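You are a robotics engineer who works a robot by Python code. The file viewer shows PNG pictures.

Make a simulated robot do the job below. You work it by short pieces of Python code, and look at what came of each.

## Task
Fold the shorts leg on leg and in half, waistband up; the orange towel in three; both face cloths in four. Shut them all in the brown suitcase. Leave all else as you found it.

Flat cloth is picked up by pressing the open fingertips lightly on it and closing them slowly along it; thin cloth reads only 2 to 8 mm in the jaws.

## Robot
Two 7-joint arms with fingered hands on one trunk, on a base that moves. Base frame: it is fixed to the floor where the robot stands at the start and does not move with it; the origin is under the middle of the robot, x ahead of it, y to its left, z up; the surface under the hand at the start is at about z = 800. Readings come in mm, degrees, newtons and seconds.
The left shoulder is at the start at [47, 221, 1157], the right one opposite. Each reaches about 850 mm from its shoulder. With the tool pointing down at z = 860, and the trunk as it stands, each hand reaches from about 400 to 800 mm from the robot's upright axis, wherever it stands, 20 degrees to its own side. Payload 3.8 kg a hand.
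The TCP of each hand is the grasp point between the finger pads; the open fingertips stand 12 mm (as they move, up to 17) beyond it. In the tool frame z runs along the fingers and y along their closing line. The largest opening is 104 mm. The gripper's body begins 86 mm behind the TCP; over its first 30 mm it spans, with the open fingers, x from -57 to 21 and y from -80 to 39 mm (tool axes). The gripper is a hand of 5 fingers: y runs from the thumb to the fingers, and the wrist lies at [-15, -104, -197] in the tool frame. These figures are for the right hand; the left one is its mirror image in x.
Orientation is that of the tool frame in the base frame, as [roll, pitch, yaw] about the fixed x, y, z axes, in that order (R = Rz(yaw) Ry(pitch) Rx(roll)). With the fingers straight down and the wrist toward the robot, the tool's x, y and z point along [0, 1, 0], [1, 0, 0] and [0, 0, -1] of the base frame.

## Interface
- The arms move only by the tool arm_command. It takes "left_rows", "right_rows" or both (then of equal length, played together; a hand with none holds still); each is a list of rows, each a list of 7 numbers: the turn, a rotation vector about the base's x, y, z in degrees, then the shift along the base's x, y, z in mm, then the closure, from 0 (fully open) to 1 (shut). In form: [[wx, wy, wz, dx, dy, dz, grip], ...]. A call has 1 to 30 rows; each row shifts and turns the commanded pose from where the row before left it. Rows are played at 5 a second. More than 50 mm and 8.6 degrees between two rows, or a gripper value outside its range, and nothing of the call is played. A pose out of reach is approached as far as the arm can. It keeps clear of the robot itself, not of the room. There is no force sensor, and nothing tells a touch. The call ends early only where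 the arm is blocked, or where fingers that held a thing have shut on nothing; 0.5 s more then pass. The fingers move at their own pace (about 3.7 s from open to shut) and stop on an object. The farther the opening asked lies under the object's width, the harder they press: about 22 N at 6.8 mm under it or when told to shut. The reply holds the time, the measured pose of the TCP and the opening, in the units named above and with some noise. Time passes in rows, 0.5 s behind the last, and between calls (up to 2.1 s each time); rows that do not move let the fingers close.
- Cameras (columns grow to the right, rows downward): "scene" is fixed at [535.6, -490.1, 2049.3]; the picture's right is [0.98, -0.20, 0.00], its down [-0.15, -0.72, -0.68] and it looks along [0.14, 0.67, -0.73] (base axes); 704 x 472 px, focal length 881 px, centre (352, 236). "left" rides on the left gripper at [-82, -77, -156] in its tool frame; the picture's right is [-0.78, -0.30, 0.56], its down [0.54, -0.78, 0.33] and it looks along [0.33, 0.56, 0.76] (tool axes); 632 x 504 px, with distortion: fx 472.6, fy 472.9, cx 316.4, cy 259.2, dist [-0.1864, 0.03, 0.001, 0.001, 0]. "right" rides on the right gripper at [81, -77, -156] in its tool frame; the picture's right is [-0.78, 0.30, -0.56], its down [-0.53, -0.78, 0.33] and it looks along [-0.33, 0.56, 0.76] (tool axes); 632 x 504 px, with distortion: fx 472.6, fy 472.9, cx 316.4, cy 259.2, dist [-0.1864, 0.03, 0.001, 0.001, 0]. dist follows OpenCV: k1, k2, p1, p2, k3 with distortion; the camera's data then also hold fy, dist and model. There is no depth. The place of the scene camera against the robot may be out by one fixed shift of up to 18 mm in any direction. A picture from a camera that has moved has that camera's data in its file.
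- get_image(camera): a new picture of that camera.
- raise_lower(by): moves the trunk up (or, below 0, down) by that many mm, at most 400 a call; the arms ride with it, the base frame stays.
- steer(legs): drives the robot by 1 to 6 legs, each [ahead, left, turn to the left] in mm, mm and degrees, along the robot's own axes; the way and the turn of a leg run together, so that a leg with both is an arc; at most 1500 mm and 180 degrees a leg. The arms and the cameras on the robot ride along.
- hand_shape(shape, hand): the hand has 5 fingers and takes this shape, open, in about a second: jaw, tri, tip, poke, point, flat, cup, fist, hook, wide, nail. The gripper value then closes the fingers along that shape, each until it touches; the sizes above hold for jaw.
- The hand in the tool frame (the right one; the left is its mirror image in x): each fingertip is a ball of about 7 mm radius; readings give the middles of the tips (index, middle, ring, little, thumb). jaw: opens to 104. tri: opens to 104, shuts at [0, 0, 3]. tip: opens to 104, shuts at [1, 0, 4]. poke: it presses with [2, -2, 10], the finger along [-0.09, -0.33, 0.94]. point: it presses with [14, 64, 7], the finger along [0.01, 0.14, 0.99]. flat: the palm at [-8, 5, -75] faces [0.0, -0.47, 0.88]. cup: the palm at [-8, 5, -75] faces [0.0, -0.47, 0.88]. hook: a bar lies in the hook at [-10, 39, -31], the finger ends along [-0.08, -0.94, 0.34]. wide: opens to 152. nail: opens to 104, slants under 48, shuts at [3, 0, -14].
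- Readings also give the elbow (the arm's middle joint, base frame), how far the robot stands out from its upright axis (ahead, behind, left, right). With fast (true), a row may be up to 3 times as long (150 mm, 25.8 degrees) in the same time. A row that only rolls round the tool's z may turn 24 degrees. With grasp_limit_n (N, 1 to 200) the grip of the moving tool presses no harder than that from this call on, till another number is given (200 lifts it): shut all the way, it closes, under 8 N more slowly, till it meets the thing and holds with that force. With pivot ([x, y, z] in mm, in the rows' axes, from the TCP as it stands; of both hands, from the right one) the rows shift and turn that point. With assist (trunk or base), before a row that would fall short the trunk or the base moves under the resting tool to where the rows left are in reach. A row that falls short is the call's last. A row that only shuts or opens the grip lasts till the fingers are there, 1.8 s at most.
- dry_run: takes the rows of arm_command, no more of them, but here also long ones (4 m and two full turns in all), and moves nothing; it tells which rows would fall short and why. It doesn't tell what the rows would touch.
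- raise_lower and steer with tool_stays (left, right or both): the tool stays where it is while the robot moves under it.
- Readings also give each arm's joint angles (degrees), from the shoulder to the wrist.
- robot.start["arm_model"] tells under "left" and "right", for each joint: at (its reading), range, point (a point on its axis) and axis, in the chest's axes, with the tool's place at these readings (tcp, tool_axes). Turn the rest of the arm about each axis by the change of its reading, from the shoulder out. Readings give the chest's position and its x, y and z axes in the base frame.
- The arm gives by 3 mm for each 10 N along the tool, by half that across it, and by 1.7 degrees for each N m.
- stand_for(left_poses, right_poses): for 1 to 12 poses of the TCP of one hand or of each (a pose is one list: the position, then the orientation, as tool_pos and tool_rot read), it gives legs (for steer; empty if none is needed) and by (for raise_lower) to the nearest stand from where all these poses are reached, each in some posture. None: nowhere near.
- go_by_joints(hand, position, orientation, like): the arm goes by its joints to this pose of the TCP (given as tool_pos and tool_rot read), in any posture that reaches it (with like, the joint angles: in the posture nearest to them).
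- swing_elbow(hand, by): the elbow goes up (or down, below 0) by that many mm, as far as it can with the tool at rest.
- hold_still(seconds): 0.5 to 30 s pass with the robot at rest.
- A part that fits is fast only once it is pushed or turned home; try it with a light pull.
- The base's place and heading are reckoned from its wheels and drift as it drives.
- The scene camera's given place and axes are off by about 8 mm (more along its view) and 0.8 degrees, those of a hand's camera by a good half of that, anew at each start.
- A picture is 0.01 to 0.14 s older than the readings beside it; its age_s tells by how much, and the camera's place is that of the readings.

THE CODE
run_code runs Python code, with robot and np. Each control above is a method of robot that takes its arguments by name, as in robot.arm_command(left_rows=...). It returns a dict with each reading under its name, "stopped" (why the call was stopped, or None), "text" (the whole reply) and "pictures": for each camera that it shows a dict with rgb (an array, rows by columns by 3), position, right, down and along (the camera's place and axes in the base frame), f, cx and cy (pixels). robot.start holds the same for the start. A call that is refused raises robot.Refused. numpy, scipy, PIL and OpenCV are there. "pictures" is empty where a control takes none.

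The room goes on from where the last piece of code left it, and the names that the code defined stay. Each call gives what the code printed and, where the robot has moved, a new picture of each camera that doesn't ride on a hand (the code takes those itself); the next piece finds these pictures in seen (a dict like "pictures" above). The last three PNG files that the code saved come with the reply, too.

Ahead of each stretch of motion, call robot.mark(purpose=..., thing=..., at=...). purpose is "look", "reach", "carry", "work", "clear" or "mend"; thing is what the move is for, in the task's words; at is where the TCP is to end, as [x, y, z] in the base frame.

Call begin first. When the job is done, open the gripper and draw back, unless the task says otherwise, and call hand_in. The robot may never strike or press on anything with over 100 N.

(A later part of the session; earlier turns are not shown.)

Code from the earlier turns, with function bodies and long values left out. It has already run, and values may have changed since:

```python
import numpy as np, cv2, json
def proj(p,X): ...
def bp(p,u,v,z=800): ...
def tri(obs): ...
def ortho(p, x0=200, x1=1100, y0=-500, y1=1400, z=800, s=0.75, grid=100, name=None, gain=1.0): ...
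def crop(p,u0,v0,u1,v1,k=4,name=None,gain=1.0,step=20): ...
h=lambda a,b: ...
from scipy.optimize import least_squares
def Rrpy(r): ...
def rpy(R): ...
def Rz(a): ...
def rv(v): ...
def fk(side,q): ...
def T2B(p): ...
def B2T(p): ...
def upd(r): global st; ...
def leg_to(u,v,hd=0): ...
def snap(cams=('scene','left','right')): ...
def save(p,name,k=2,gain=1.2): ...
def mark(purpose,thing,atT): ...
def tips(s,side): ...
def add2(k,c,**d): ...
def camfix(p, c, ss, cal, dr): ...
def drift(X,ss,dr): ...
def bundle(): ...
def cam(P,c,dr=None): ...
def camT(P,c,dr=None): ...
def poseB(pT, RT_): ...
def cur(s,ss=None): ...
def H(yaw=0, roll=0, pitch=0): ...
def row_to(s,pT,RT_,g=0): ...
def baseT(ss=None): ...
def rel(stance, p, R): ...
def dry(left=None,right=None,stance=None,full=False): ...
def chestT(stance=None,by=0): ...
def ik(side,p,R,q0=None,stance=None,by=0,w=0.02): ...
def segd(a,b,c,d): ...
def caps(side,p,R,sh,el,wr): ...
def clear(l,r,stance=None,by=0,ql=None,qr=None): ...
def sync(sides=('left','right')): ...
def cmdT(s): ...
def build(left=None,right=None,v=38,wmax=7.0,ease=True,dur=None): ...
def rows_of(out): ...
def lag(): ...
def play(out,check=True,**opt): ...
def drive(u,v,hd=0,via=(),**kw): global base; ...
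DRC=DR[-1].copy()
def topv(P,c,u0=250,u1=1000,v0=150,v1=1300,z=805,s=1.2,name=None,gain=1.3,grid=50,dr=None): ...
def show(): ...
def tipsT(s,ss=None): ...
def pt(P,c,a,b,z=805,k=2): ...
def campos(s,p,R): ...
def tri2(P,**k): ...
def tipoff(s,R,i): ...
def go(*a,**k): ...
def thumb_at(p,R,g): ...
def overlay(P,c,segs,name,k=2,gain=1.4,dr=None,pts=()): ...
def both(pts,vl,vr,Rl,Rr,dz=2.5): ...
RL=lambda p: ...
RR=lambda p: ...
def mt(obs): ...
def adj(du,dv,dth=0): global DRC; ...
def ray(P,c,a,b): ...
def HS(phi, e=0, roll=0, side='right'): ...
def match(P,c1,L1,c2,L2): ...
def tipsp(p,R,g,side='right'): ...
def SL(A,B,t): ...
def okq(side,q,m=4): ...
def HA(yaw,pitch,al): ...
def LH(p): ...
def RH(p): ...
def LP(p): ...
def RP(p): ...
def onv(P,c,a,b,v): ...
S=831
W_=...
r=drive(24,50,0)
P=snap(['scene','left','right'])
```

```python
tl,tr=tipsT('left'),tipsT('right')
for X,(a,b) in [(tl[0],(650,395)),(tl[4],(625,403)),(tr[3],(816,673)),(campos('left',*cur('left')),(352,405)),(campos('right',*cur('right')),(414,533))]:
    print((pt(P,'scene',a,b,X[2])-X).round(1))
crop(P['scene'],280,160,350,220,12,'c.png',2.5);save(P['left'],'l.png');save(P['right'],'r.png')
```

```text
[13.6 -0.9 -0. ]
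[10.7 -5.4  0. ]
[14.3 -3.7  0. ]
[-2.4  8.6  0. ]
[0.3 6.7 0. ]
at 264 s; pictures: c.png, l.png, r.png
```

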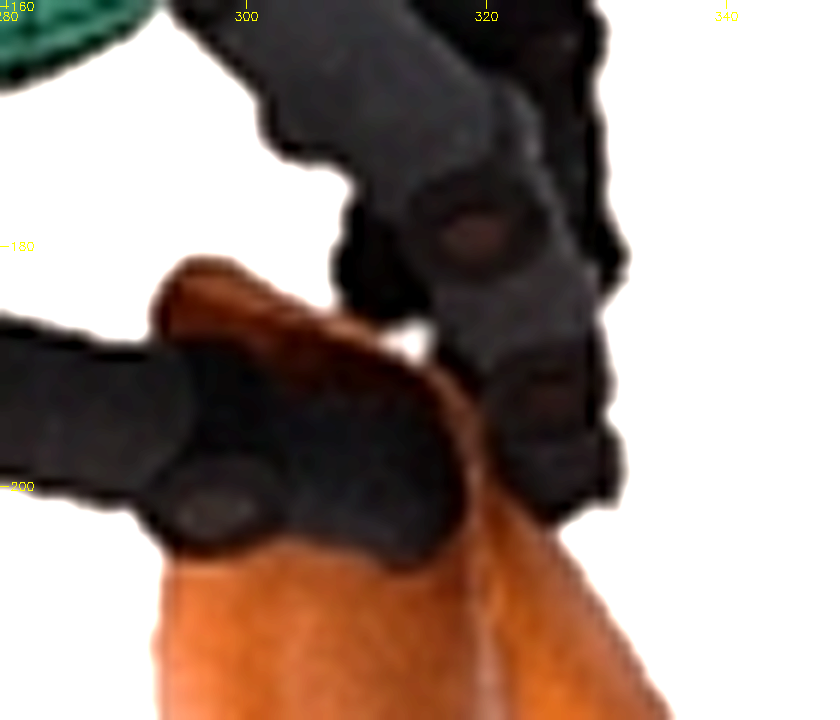

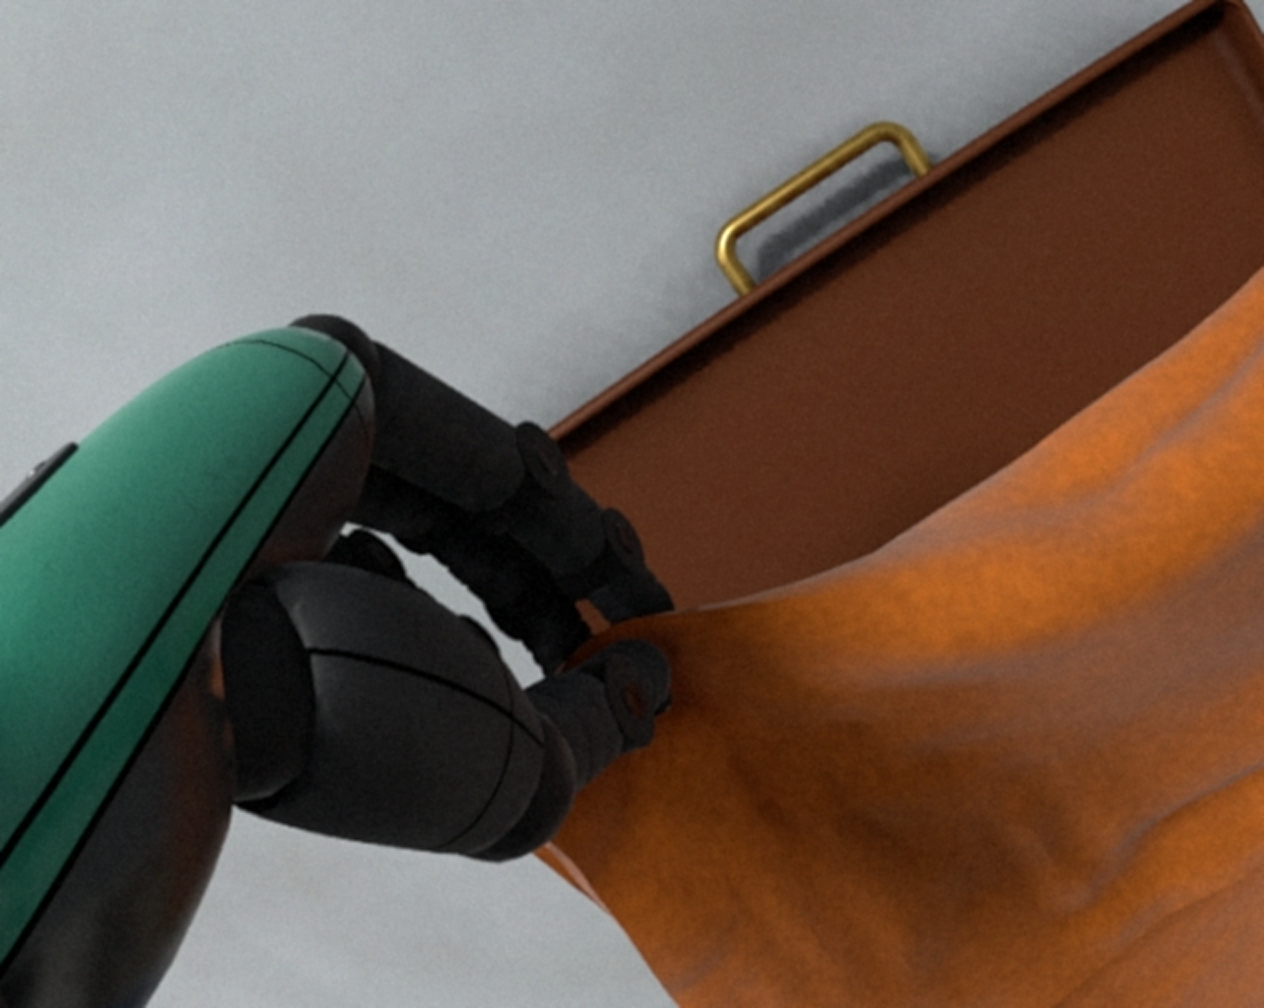

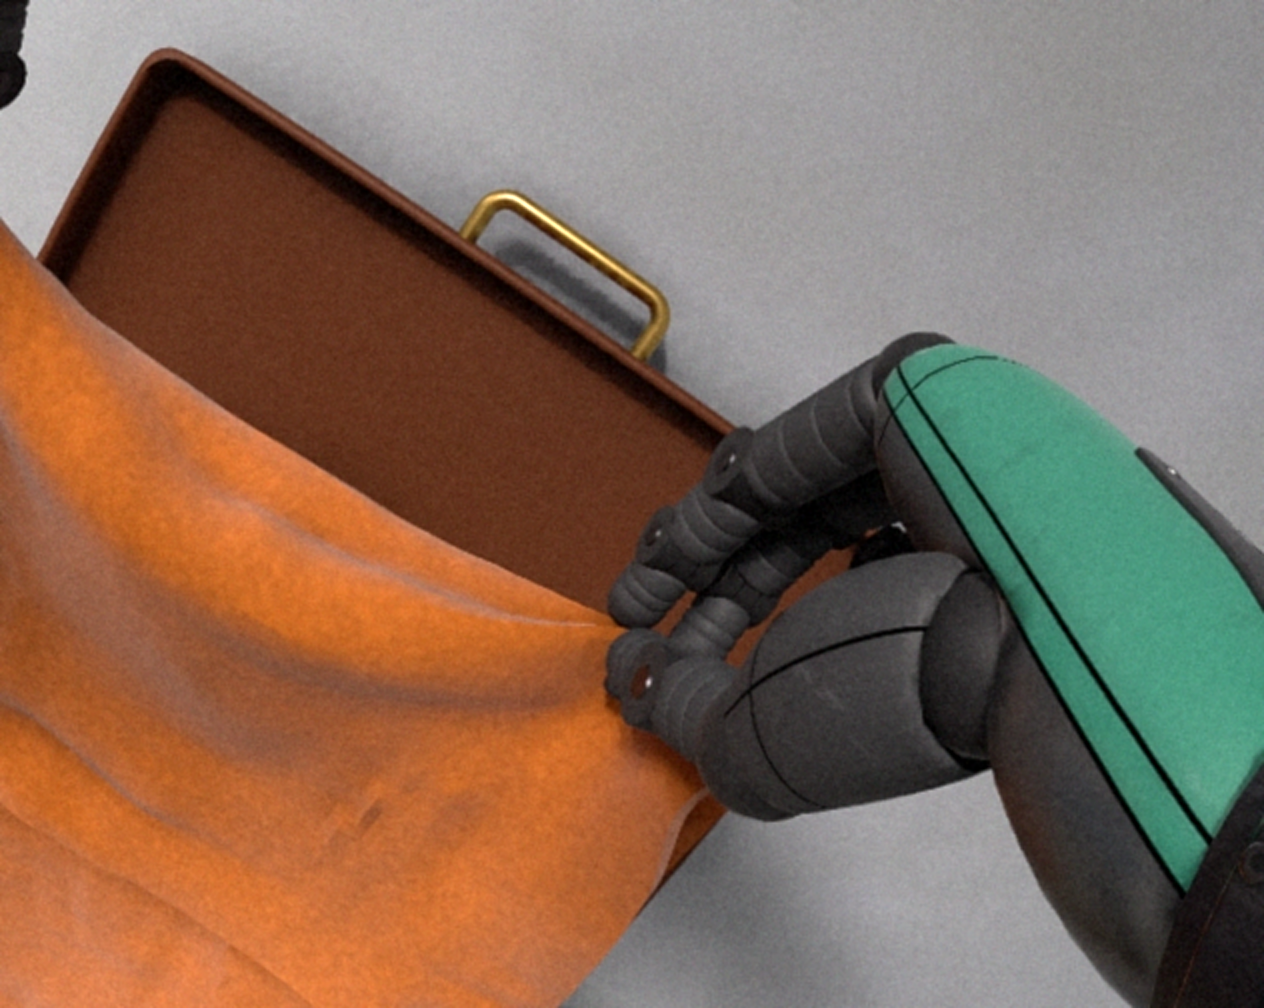

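```python
OBS=[dict(scene=(1100,352),left=(724,240),right=(502,198)),dict(scene=(1184,450),left=(886,130),right=(662,305))]
def fitdrift(P,OBS):
    def f(x):
        d=T2B([x[0],x[1],0]);dr=DRC+np.array([d[0],d[1],0]);r=[]
        for o in OBS:
            X,e=tri([(camT(P,c,dr),(a[0]+0.5)/2-0.5,(a[1]+0.5)/2-0.5) for c,a in o.items()]);r+=list(np.concatenate(e))
        return np.r_[r,0.03*x]
    o=least_squares(f,[0,0.]);return o.x,o.fun
x,r=fitdrift(P,OBS);print(x.round(1),r.round(1))
adj(11,-1)
for o in OBS: print(tri2(P,**o))
print(tri2(P,scene=(938,233),right=(160,53)),tri2(P,scene=(1087,378),left=(745,290),right=(468,238)),tri2(P,scene=(1174,483),left=(923,172),right=(640,355)))
show()
```

```text
[0. 0.] [ 0.3 -1.   2.1 -1.4 -2.2 -0.2  0.4 -1.5  2.2 -2.3 -2.8  0.6  0.   0. ]
(array([ 986.7,   84.9, 1285.9]), [array([ 0.5, -1.2]), array([ 3.3, -2.1]), array([-3.3, -0.8])])
(array([ 988.3,   -8.5, 1286.1]), [array([ 0.6, -2.5]), array([ 3.9, -2.7]), array([-3.7,  0.6])])
(array([ 965. ,  259. , 1258.6]), [array([-0.1, -0.2]), array([0.1, 0.3])]) (array([ 984.8,   89. , 1260.5]), [array([ 0.6, -1.3]), array([ 3.9, -2.4]), array([-4., -1.])]) (array([ 984.7,  -12.8, 1260.6]), [array([ 0.8, -1.3]), array([ 3.6, -3. ]), array([-4.2, -0.4])])
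left T [ 691.8  169.7 1275.1] rpyT [146.9   4.1  81.7] w 6.5 elbowT [ 328.  404. 1171.] q [84, 30, -43, 92, 36, -73, 37]
right T [ 694.5  -36.6 1276.9] rpyT [146.9  -4.1  99.3] w 7.2 elbowT [ 340. -285. 1177.] q [86, 28, -45, 91, -144, 74, -141]
base [33.6 53.8  0.6] chest z 1201.8 travel [-273.0, 183.0] t 263.9
at 264 s; pictures: none, as the robot has not moved
```

```python
def RP2(p): return HA(6,p,9)
def two(W,vl,vr,fl=LP,fr=RP2,g=1,dz=1.5,du=0):
    return dict(left=[([u_,vl,z_],fl(p_),g) for u_,z_,p_ in W],right=[([u_+du,vr,z_+dz],fr(p_),g) for u_,z_,p_ in W])
mark('work','orange towel',[652,105,871])
go(**two([(650,1235,30),(615,S+368,27)],105,-101),v=12)
upd(robot.hold_still(seconds=0.8))
P=snap(['scene']);crop(P['scene'],180,150,500,472,3,'c0.png',1.5)
go(**two([(648,S+333,25),(720,S+268,23),(785,S+205,22)],105,-101),v=20)
P=snap(['scene','left','right'])
save(P['left'],'l.png',gain=1.4);crop(P['scene'],220,200,520,472,4,'c.png',1.6)
```

```text
ok lag {'left': [0.4, 0.5, 0.0], 'right': [0.7, 1.3, 0.1]} w 6.5 7.2 t 267.1
ok lag {'left': [0.1, 1.0, 0.0], 'right': [-0.6, 1.4, 0.4]} w 6.1 7.2 t 271.4
at 272 s; pictures: scene, c0.png, l.png, c.png
```

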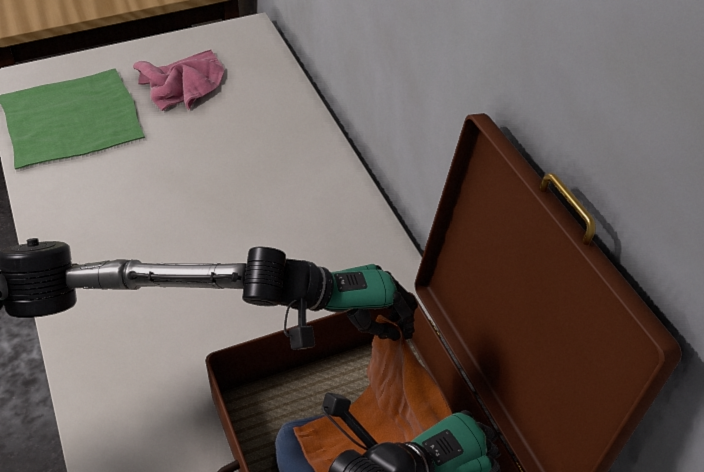

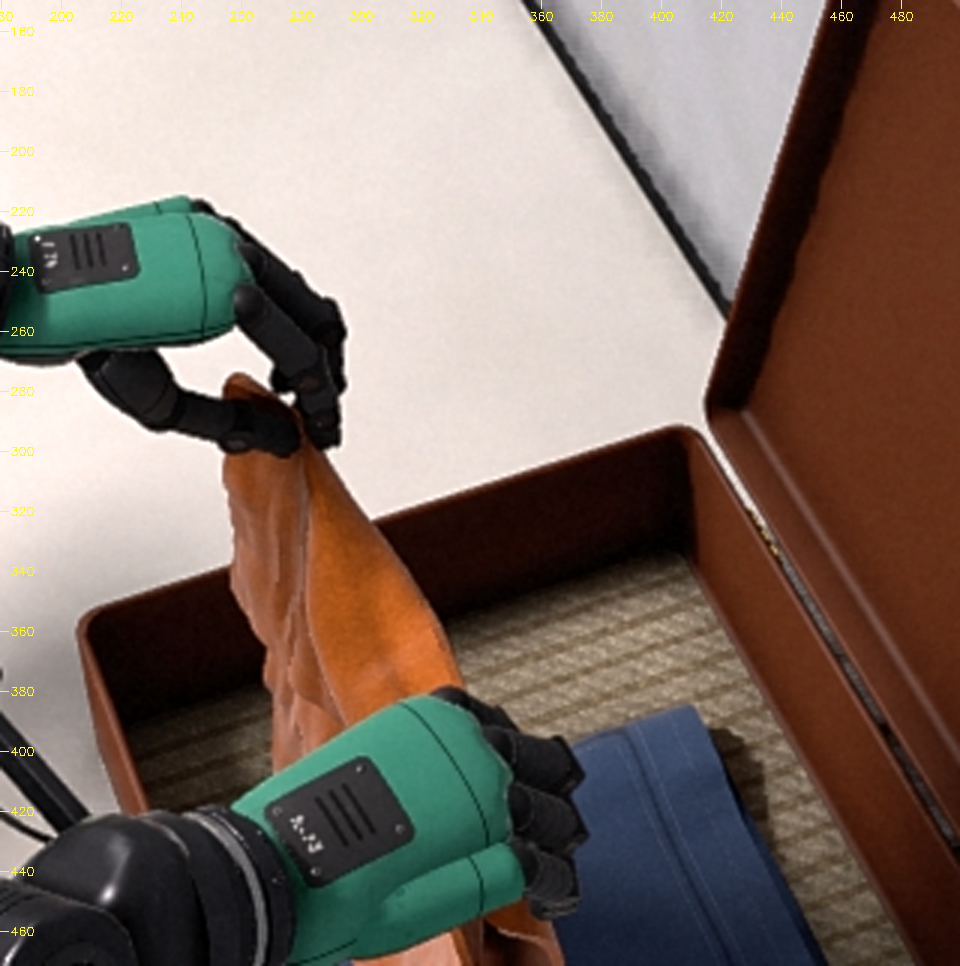

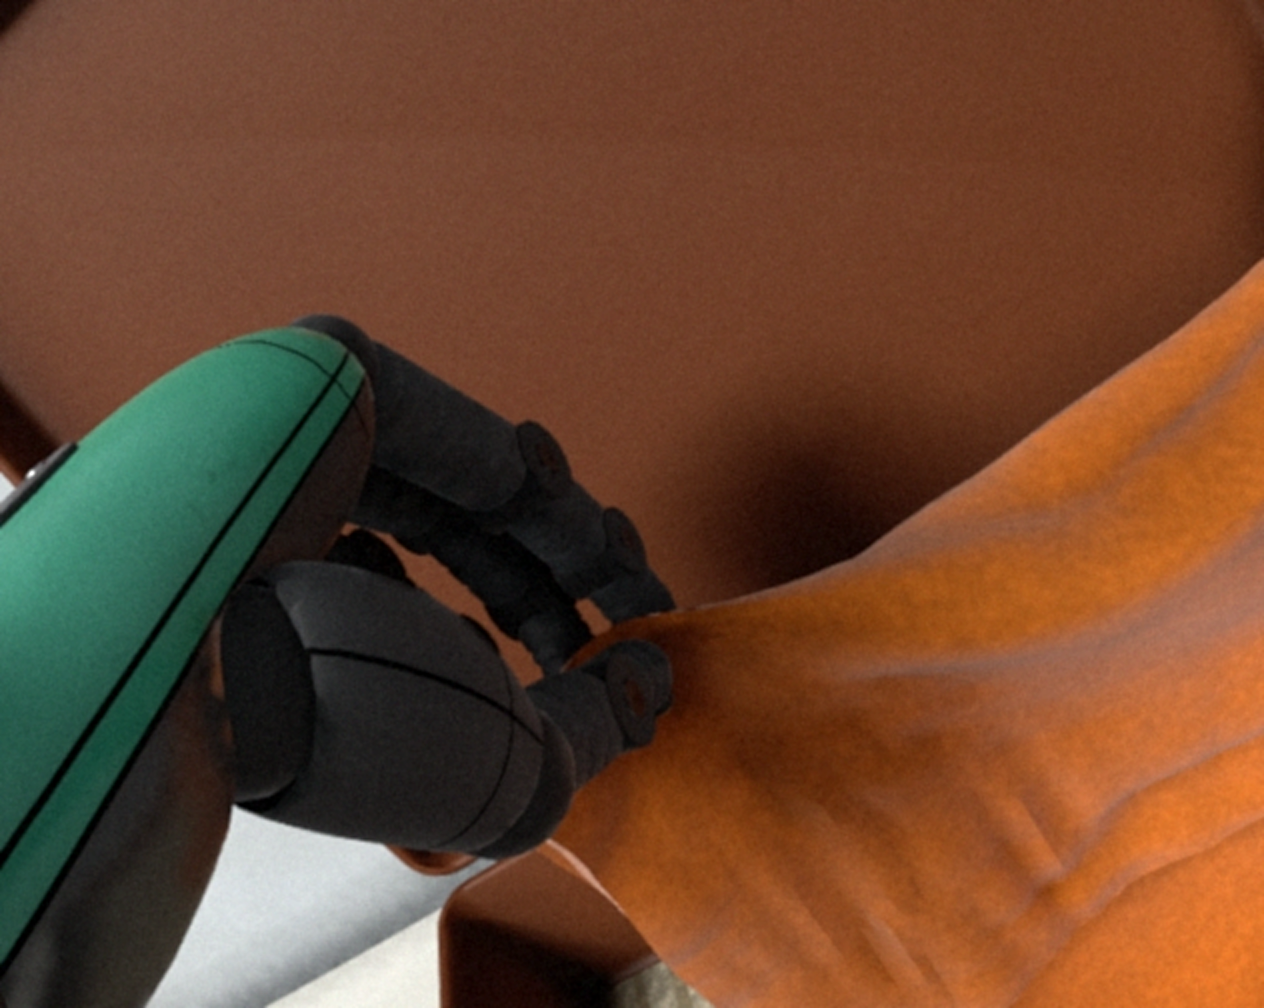

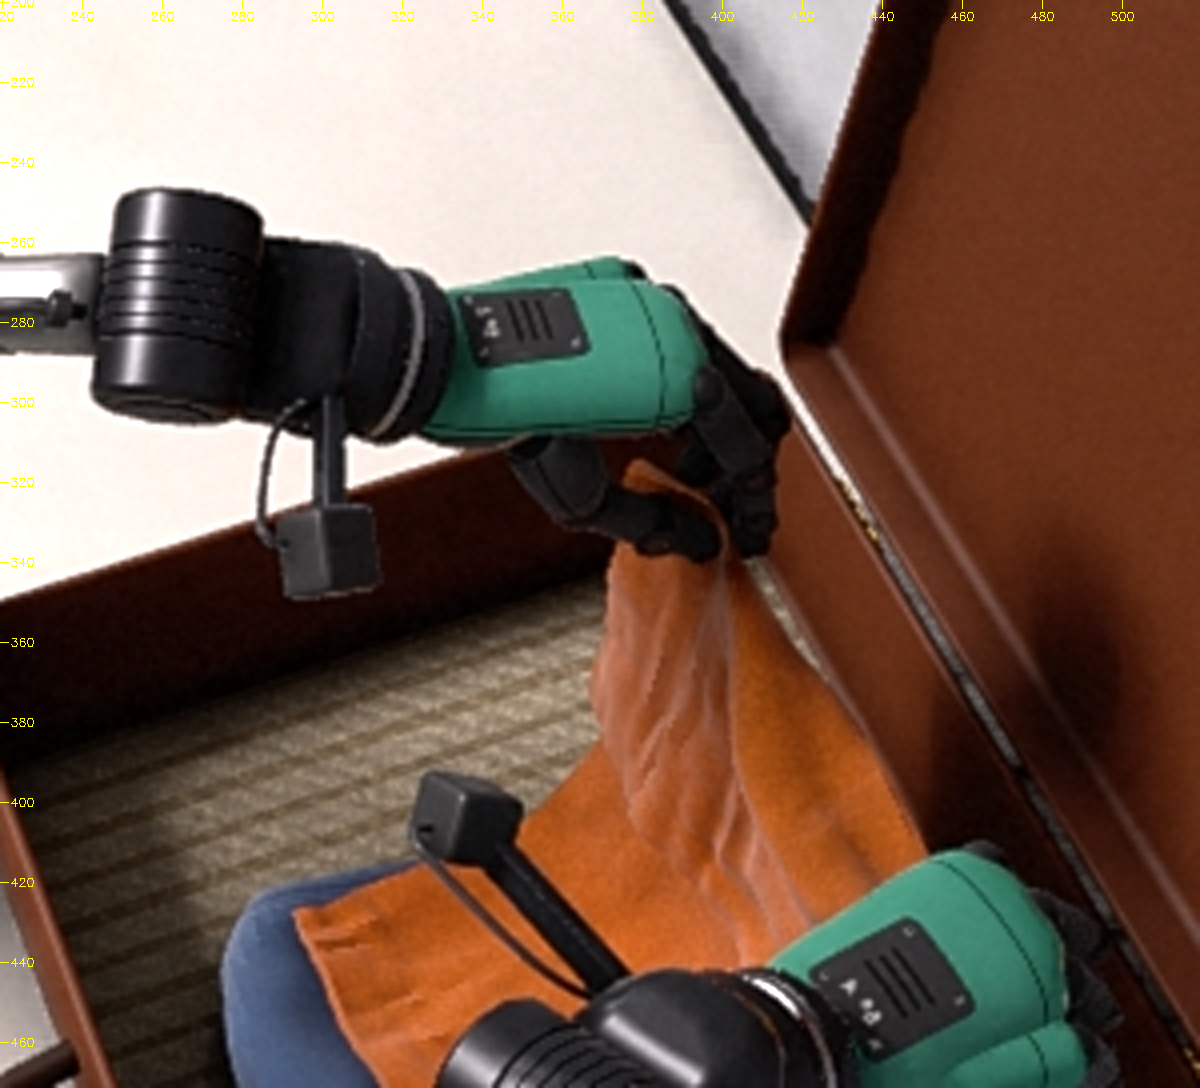

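```python
print(pt(P,'scene',586,854,836),pt(P,'scene',630,940,838))
for v_ in (135,145,155): print(onv(P,'scene',367,374,v_))
print(onv(P,'scene',378,405,100),onv(P,'scene',395,425,60))
tl=tipsT('left');print((pt(P,'scene',814,665,tl[0][2])-tl[0]).round(1))
save(P['right'],'r.png',gain=1.4)
```

```text
[635.8 128.7 836. ] [640.5  45.1 838. ]
[763.7 135.  900.8]
[768.5 145.  884.9]
[773.2 155.  869.1]
[768.4 100.  860.7] [779.6  60.  855.4]
[ 4.8 -2.1 -0. ]
at 272 s; pictures: r.png
```

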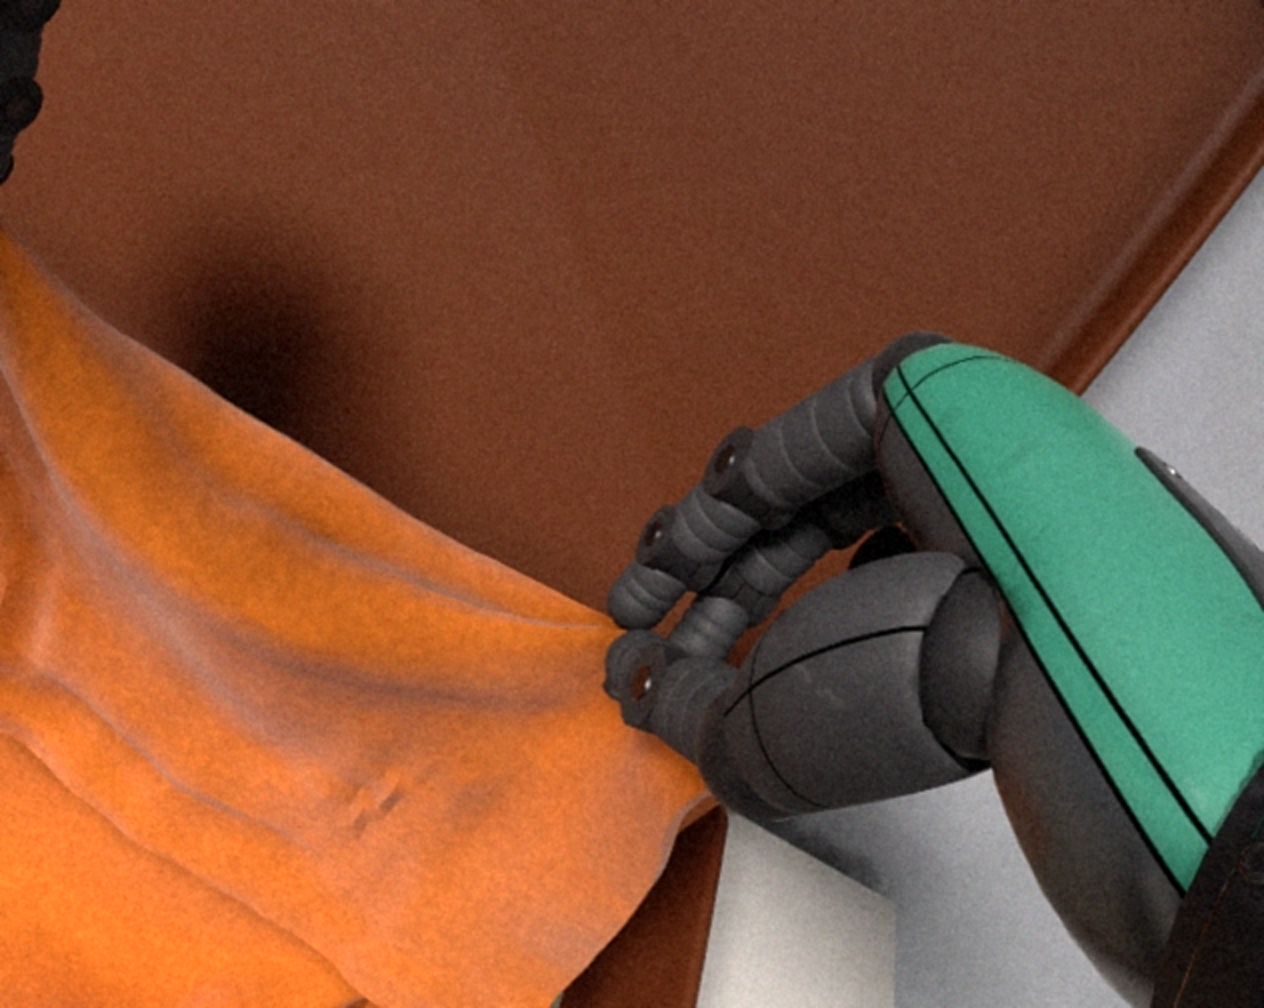

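```python
go(**two([(812,S+199,22),(814,S+190,22),(797,S+176,22),(765,S+146,22),(710,S+93,22),(652,S+44,22)],102,-104),v=[14,8,14,20,20,16])
P=snap(['scene','left','right'])
save(P['left'],'l.png',gain=1.4);save(P['right'],'r.png',gain=1.4);crop(P['scene'],190,240,490,472,4,'c.png',1.6)
```

```text
ok lag {'left': [0.2, 0.5, 0.7], 'right': [-0.4, 1.1, 0.2]} w 6.1 7.2 t 276.4
at 276 s; pictures: scene, l.png, r.png, c.png
```

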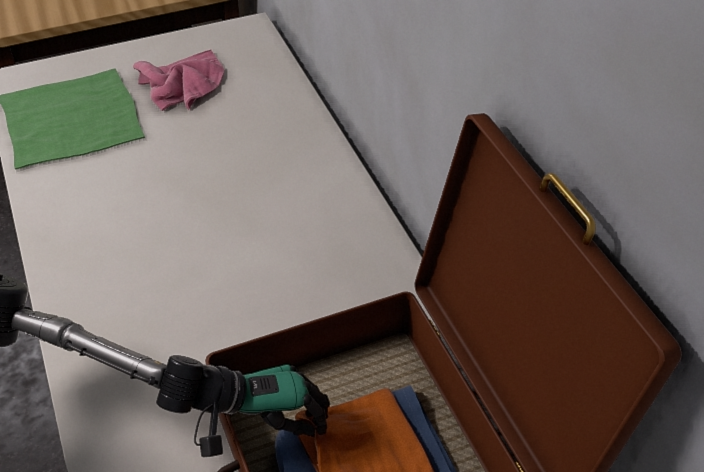

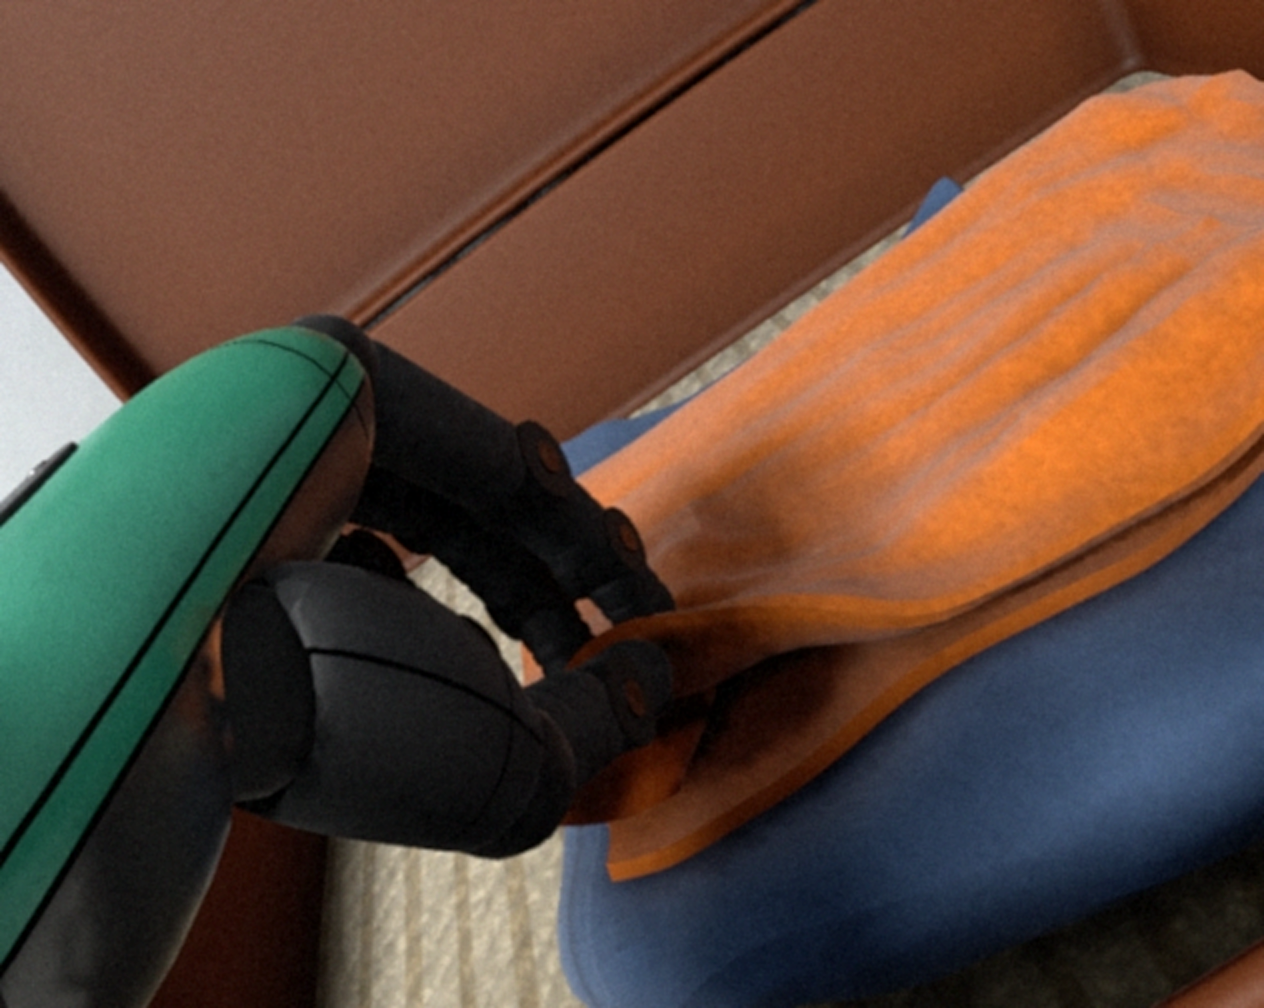

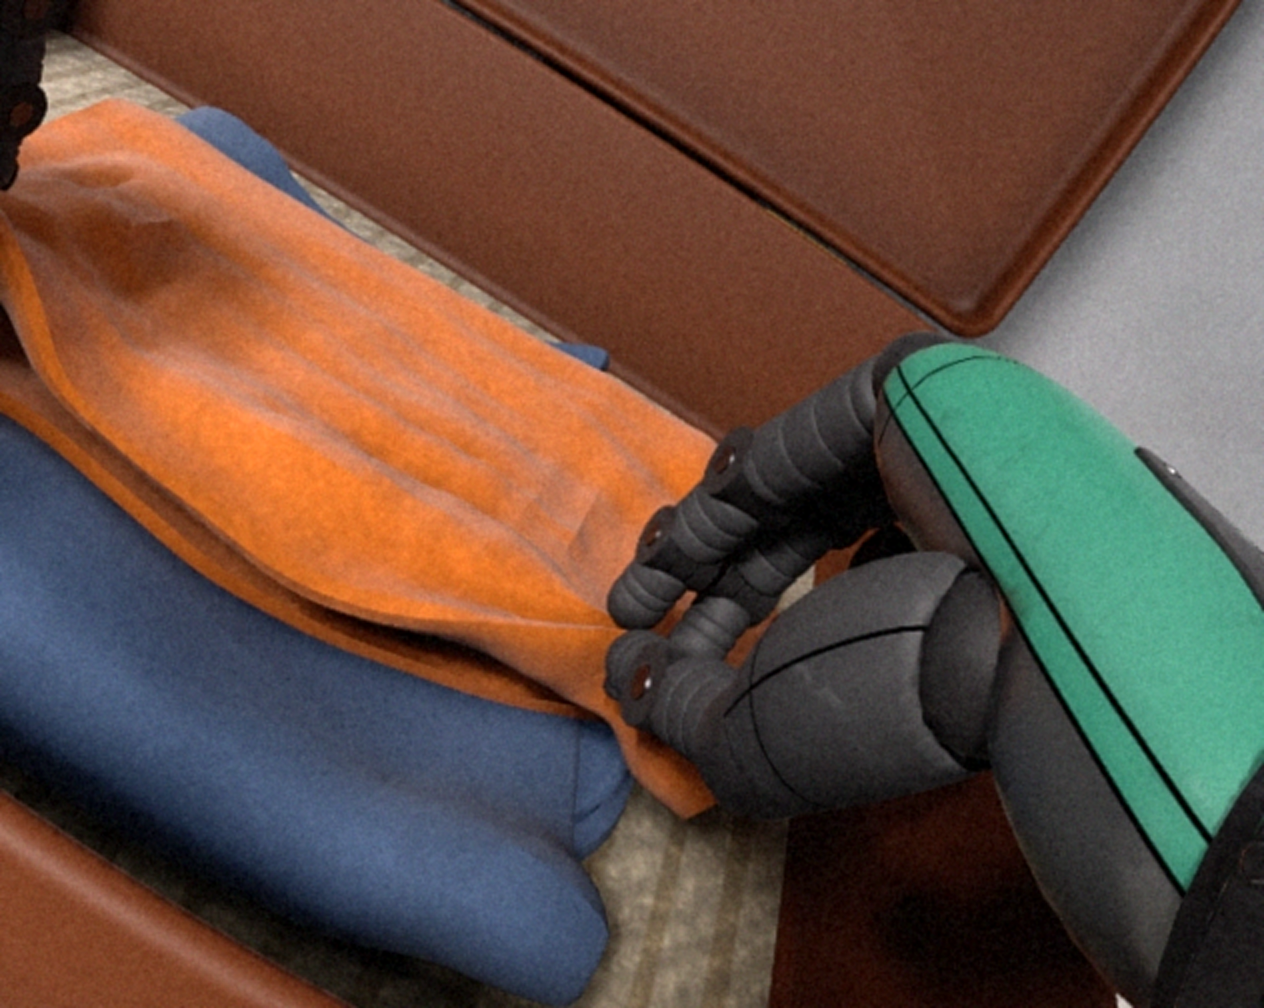

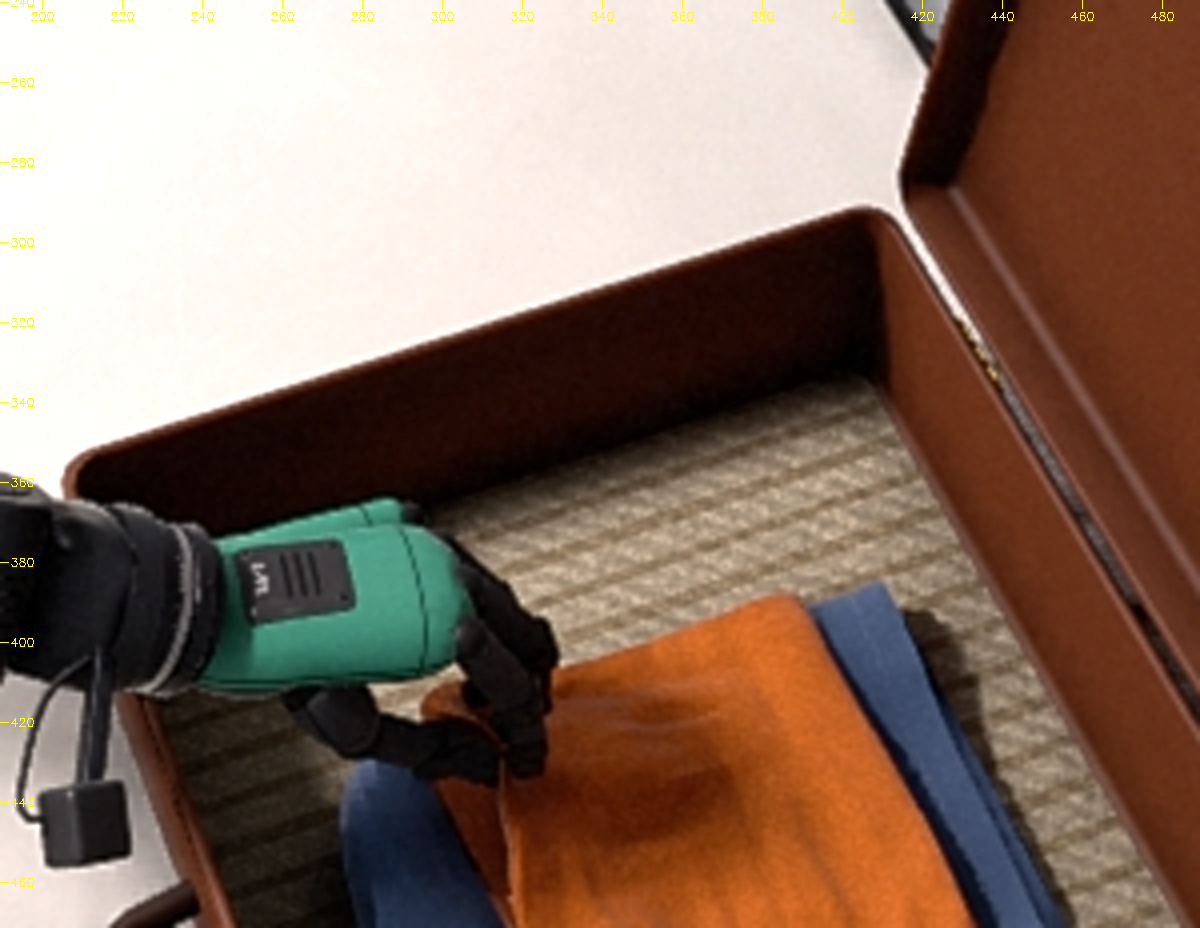

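```python
L=two([(644,S+38,22)],102,-104);
go(left=L['left']+[(None,None,0.6),([636,103,S+70],LP(18),0.5),([620,110,1010],LP(8),0.35)],right=L['right']+[(None,None,0.6),([636,-105,S+72],RP2(18),0.5),([620,-106,1010],RP2(8),0.35)],dur=[2,7,2,5]) if mark('clear','orange towel',[620,110,1010]) or True else None
P=snap(['scene','left','right'])
save(P['left'],'l.png',gain=1.4);save(P['right'],'r.png',gain=1.4);crop(P['scene'],190,240,490,472,4,'c.png',1.6)
```

```text
ok lag {'left': [-0.6, 0.2, 0.1], 'right': [-0.4, 1.6, 0.6]} w 67.3 69.2 t 282.0
at 282 s; pictures: scene, l.png, r.png, c.png
```

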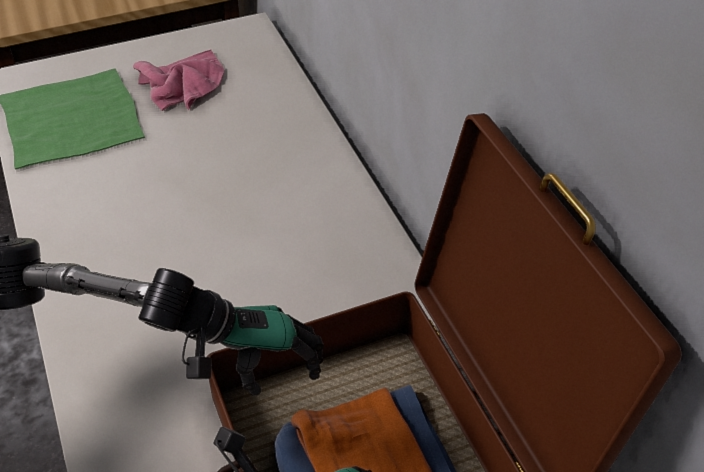

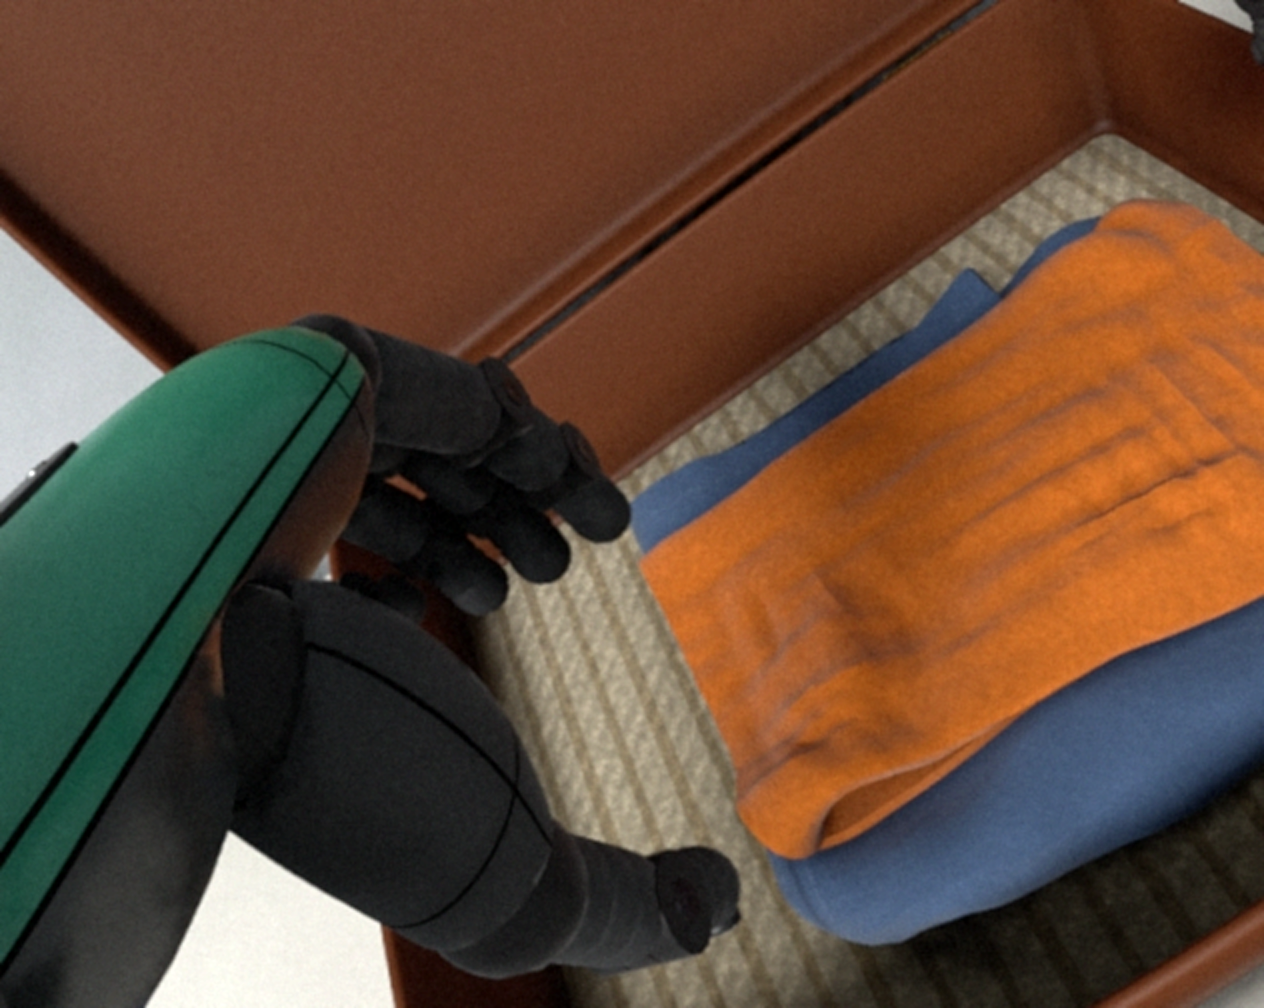

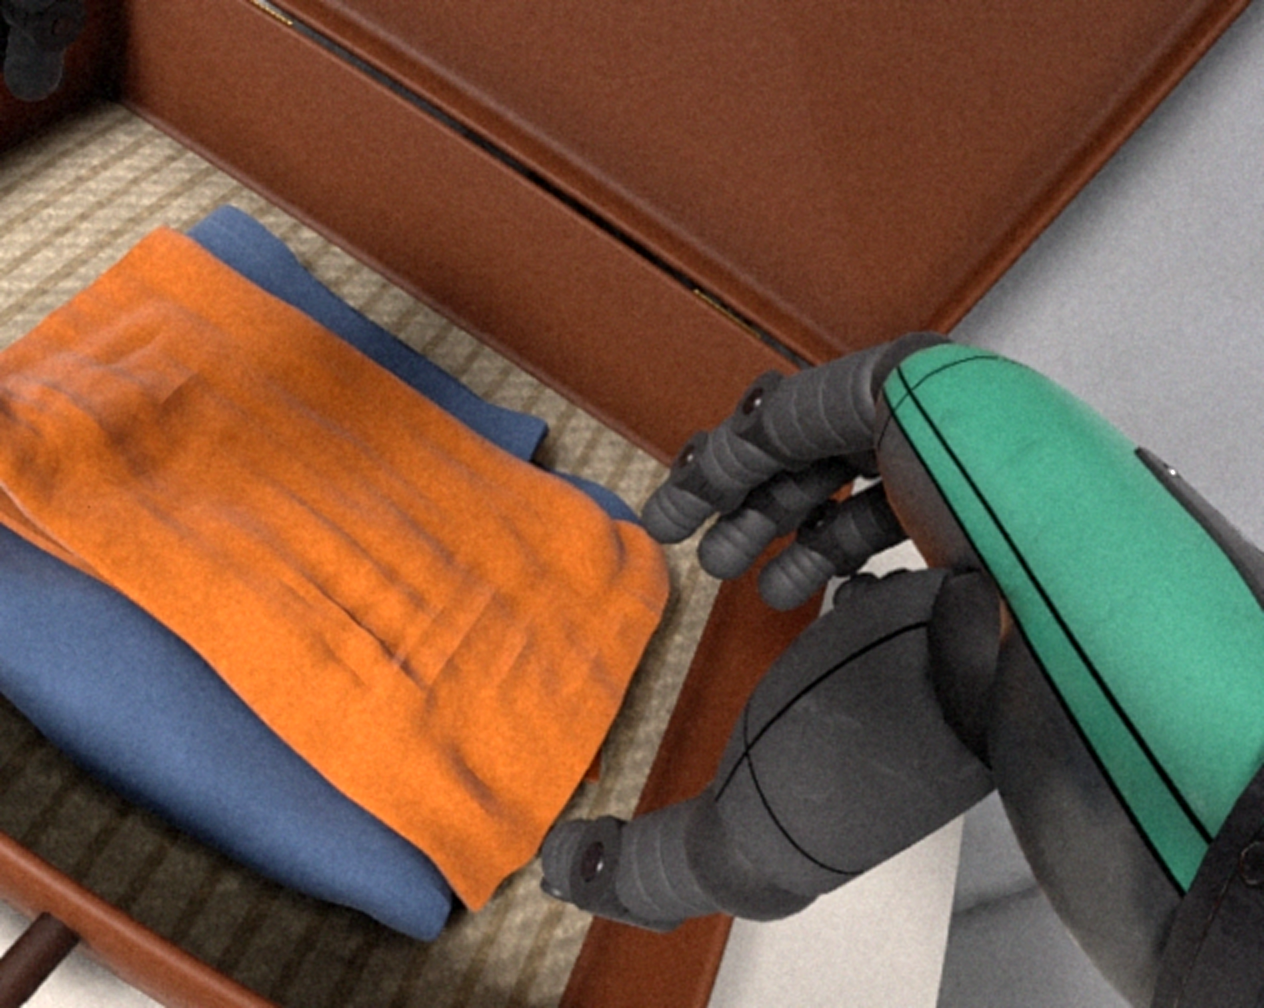

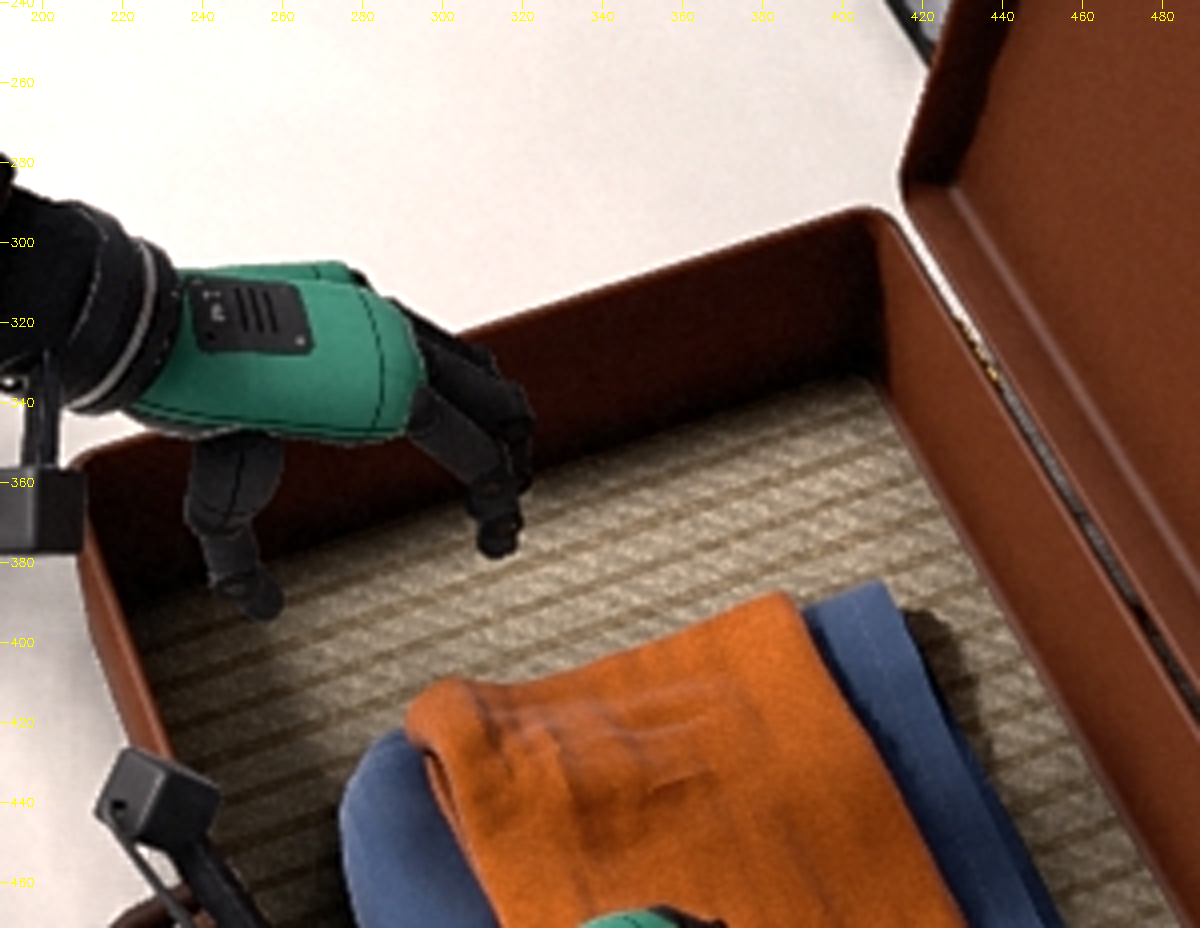

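```python
topv(P,'left',560,900,-200,200,848,2.6,'l.png',gain=1.3);topv(P,'right',560,900,-200,200,848,2.6,'r.png',gain=1.3)
crop(P['right'],200,240,360,470,5,'c.png',1.3)
```

```text
at 282 s; pictures: l.png, r.png, c.png
```

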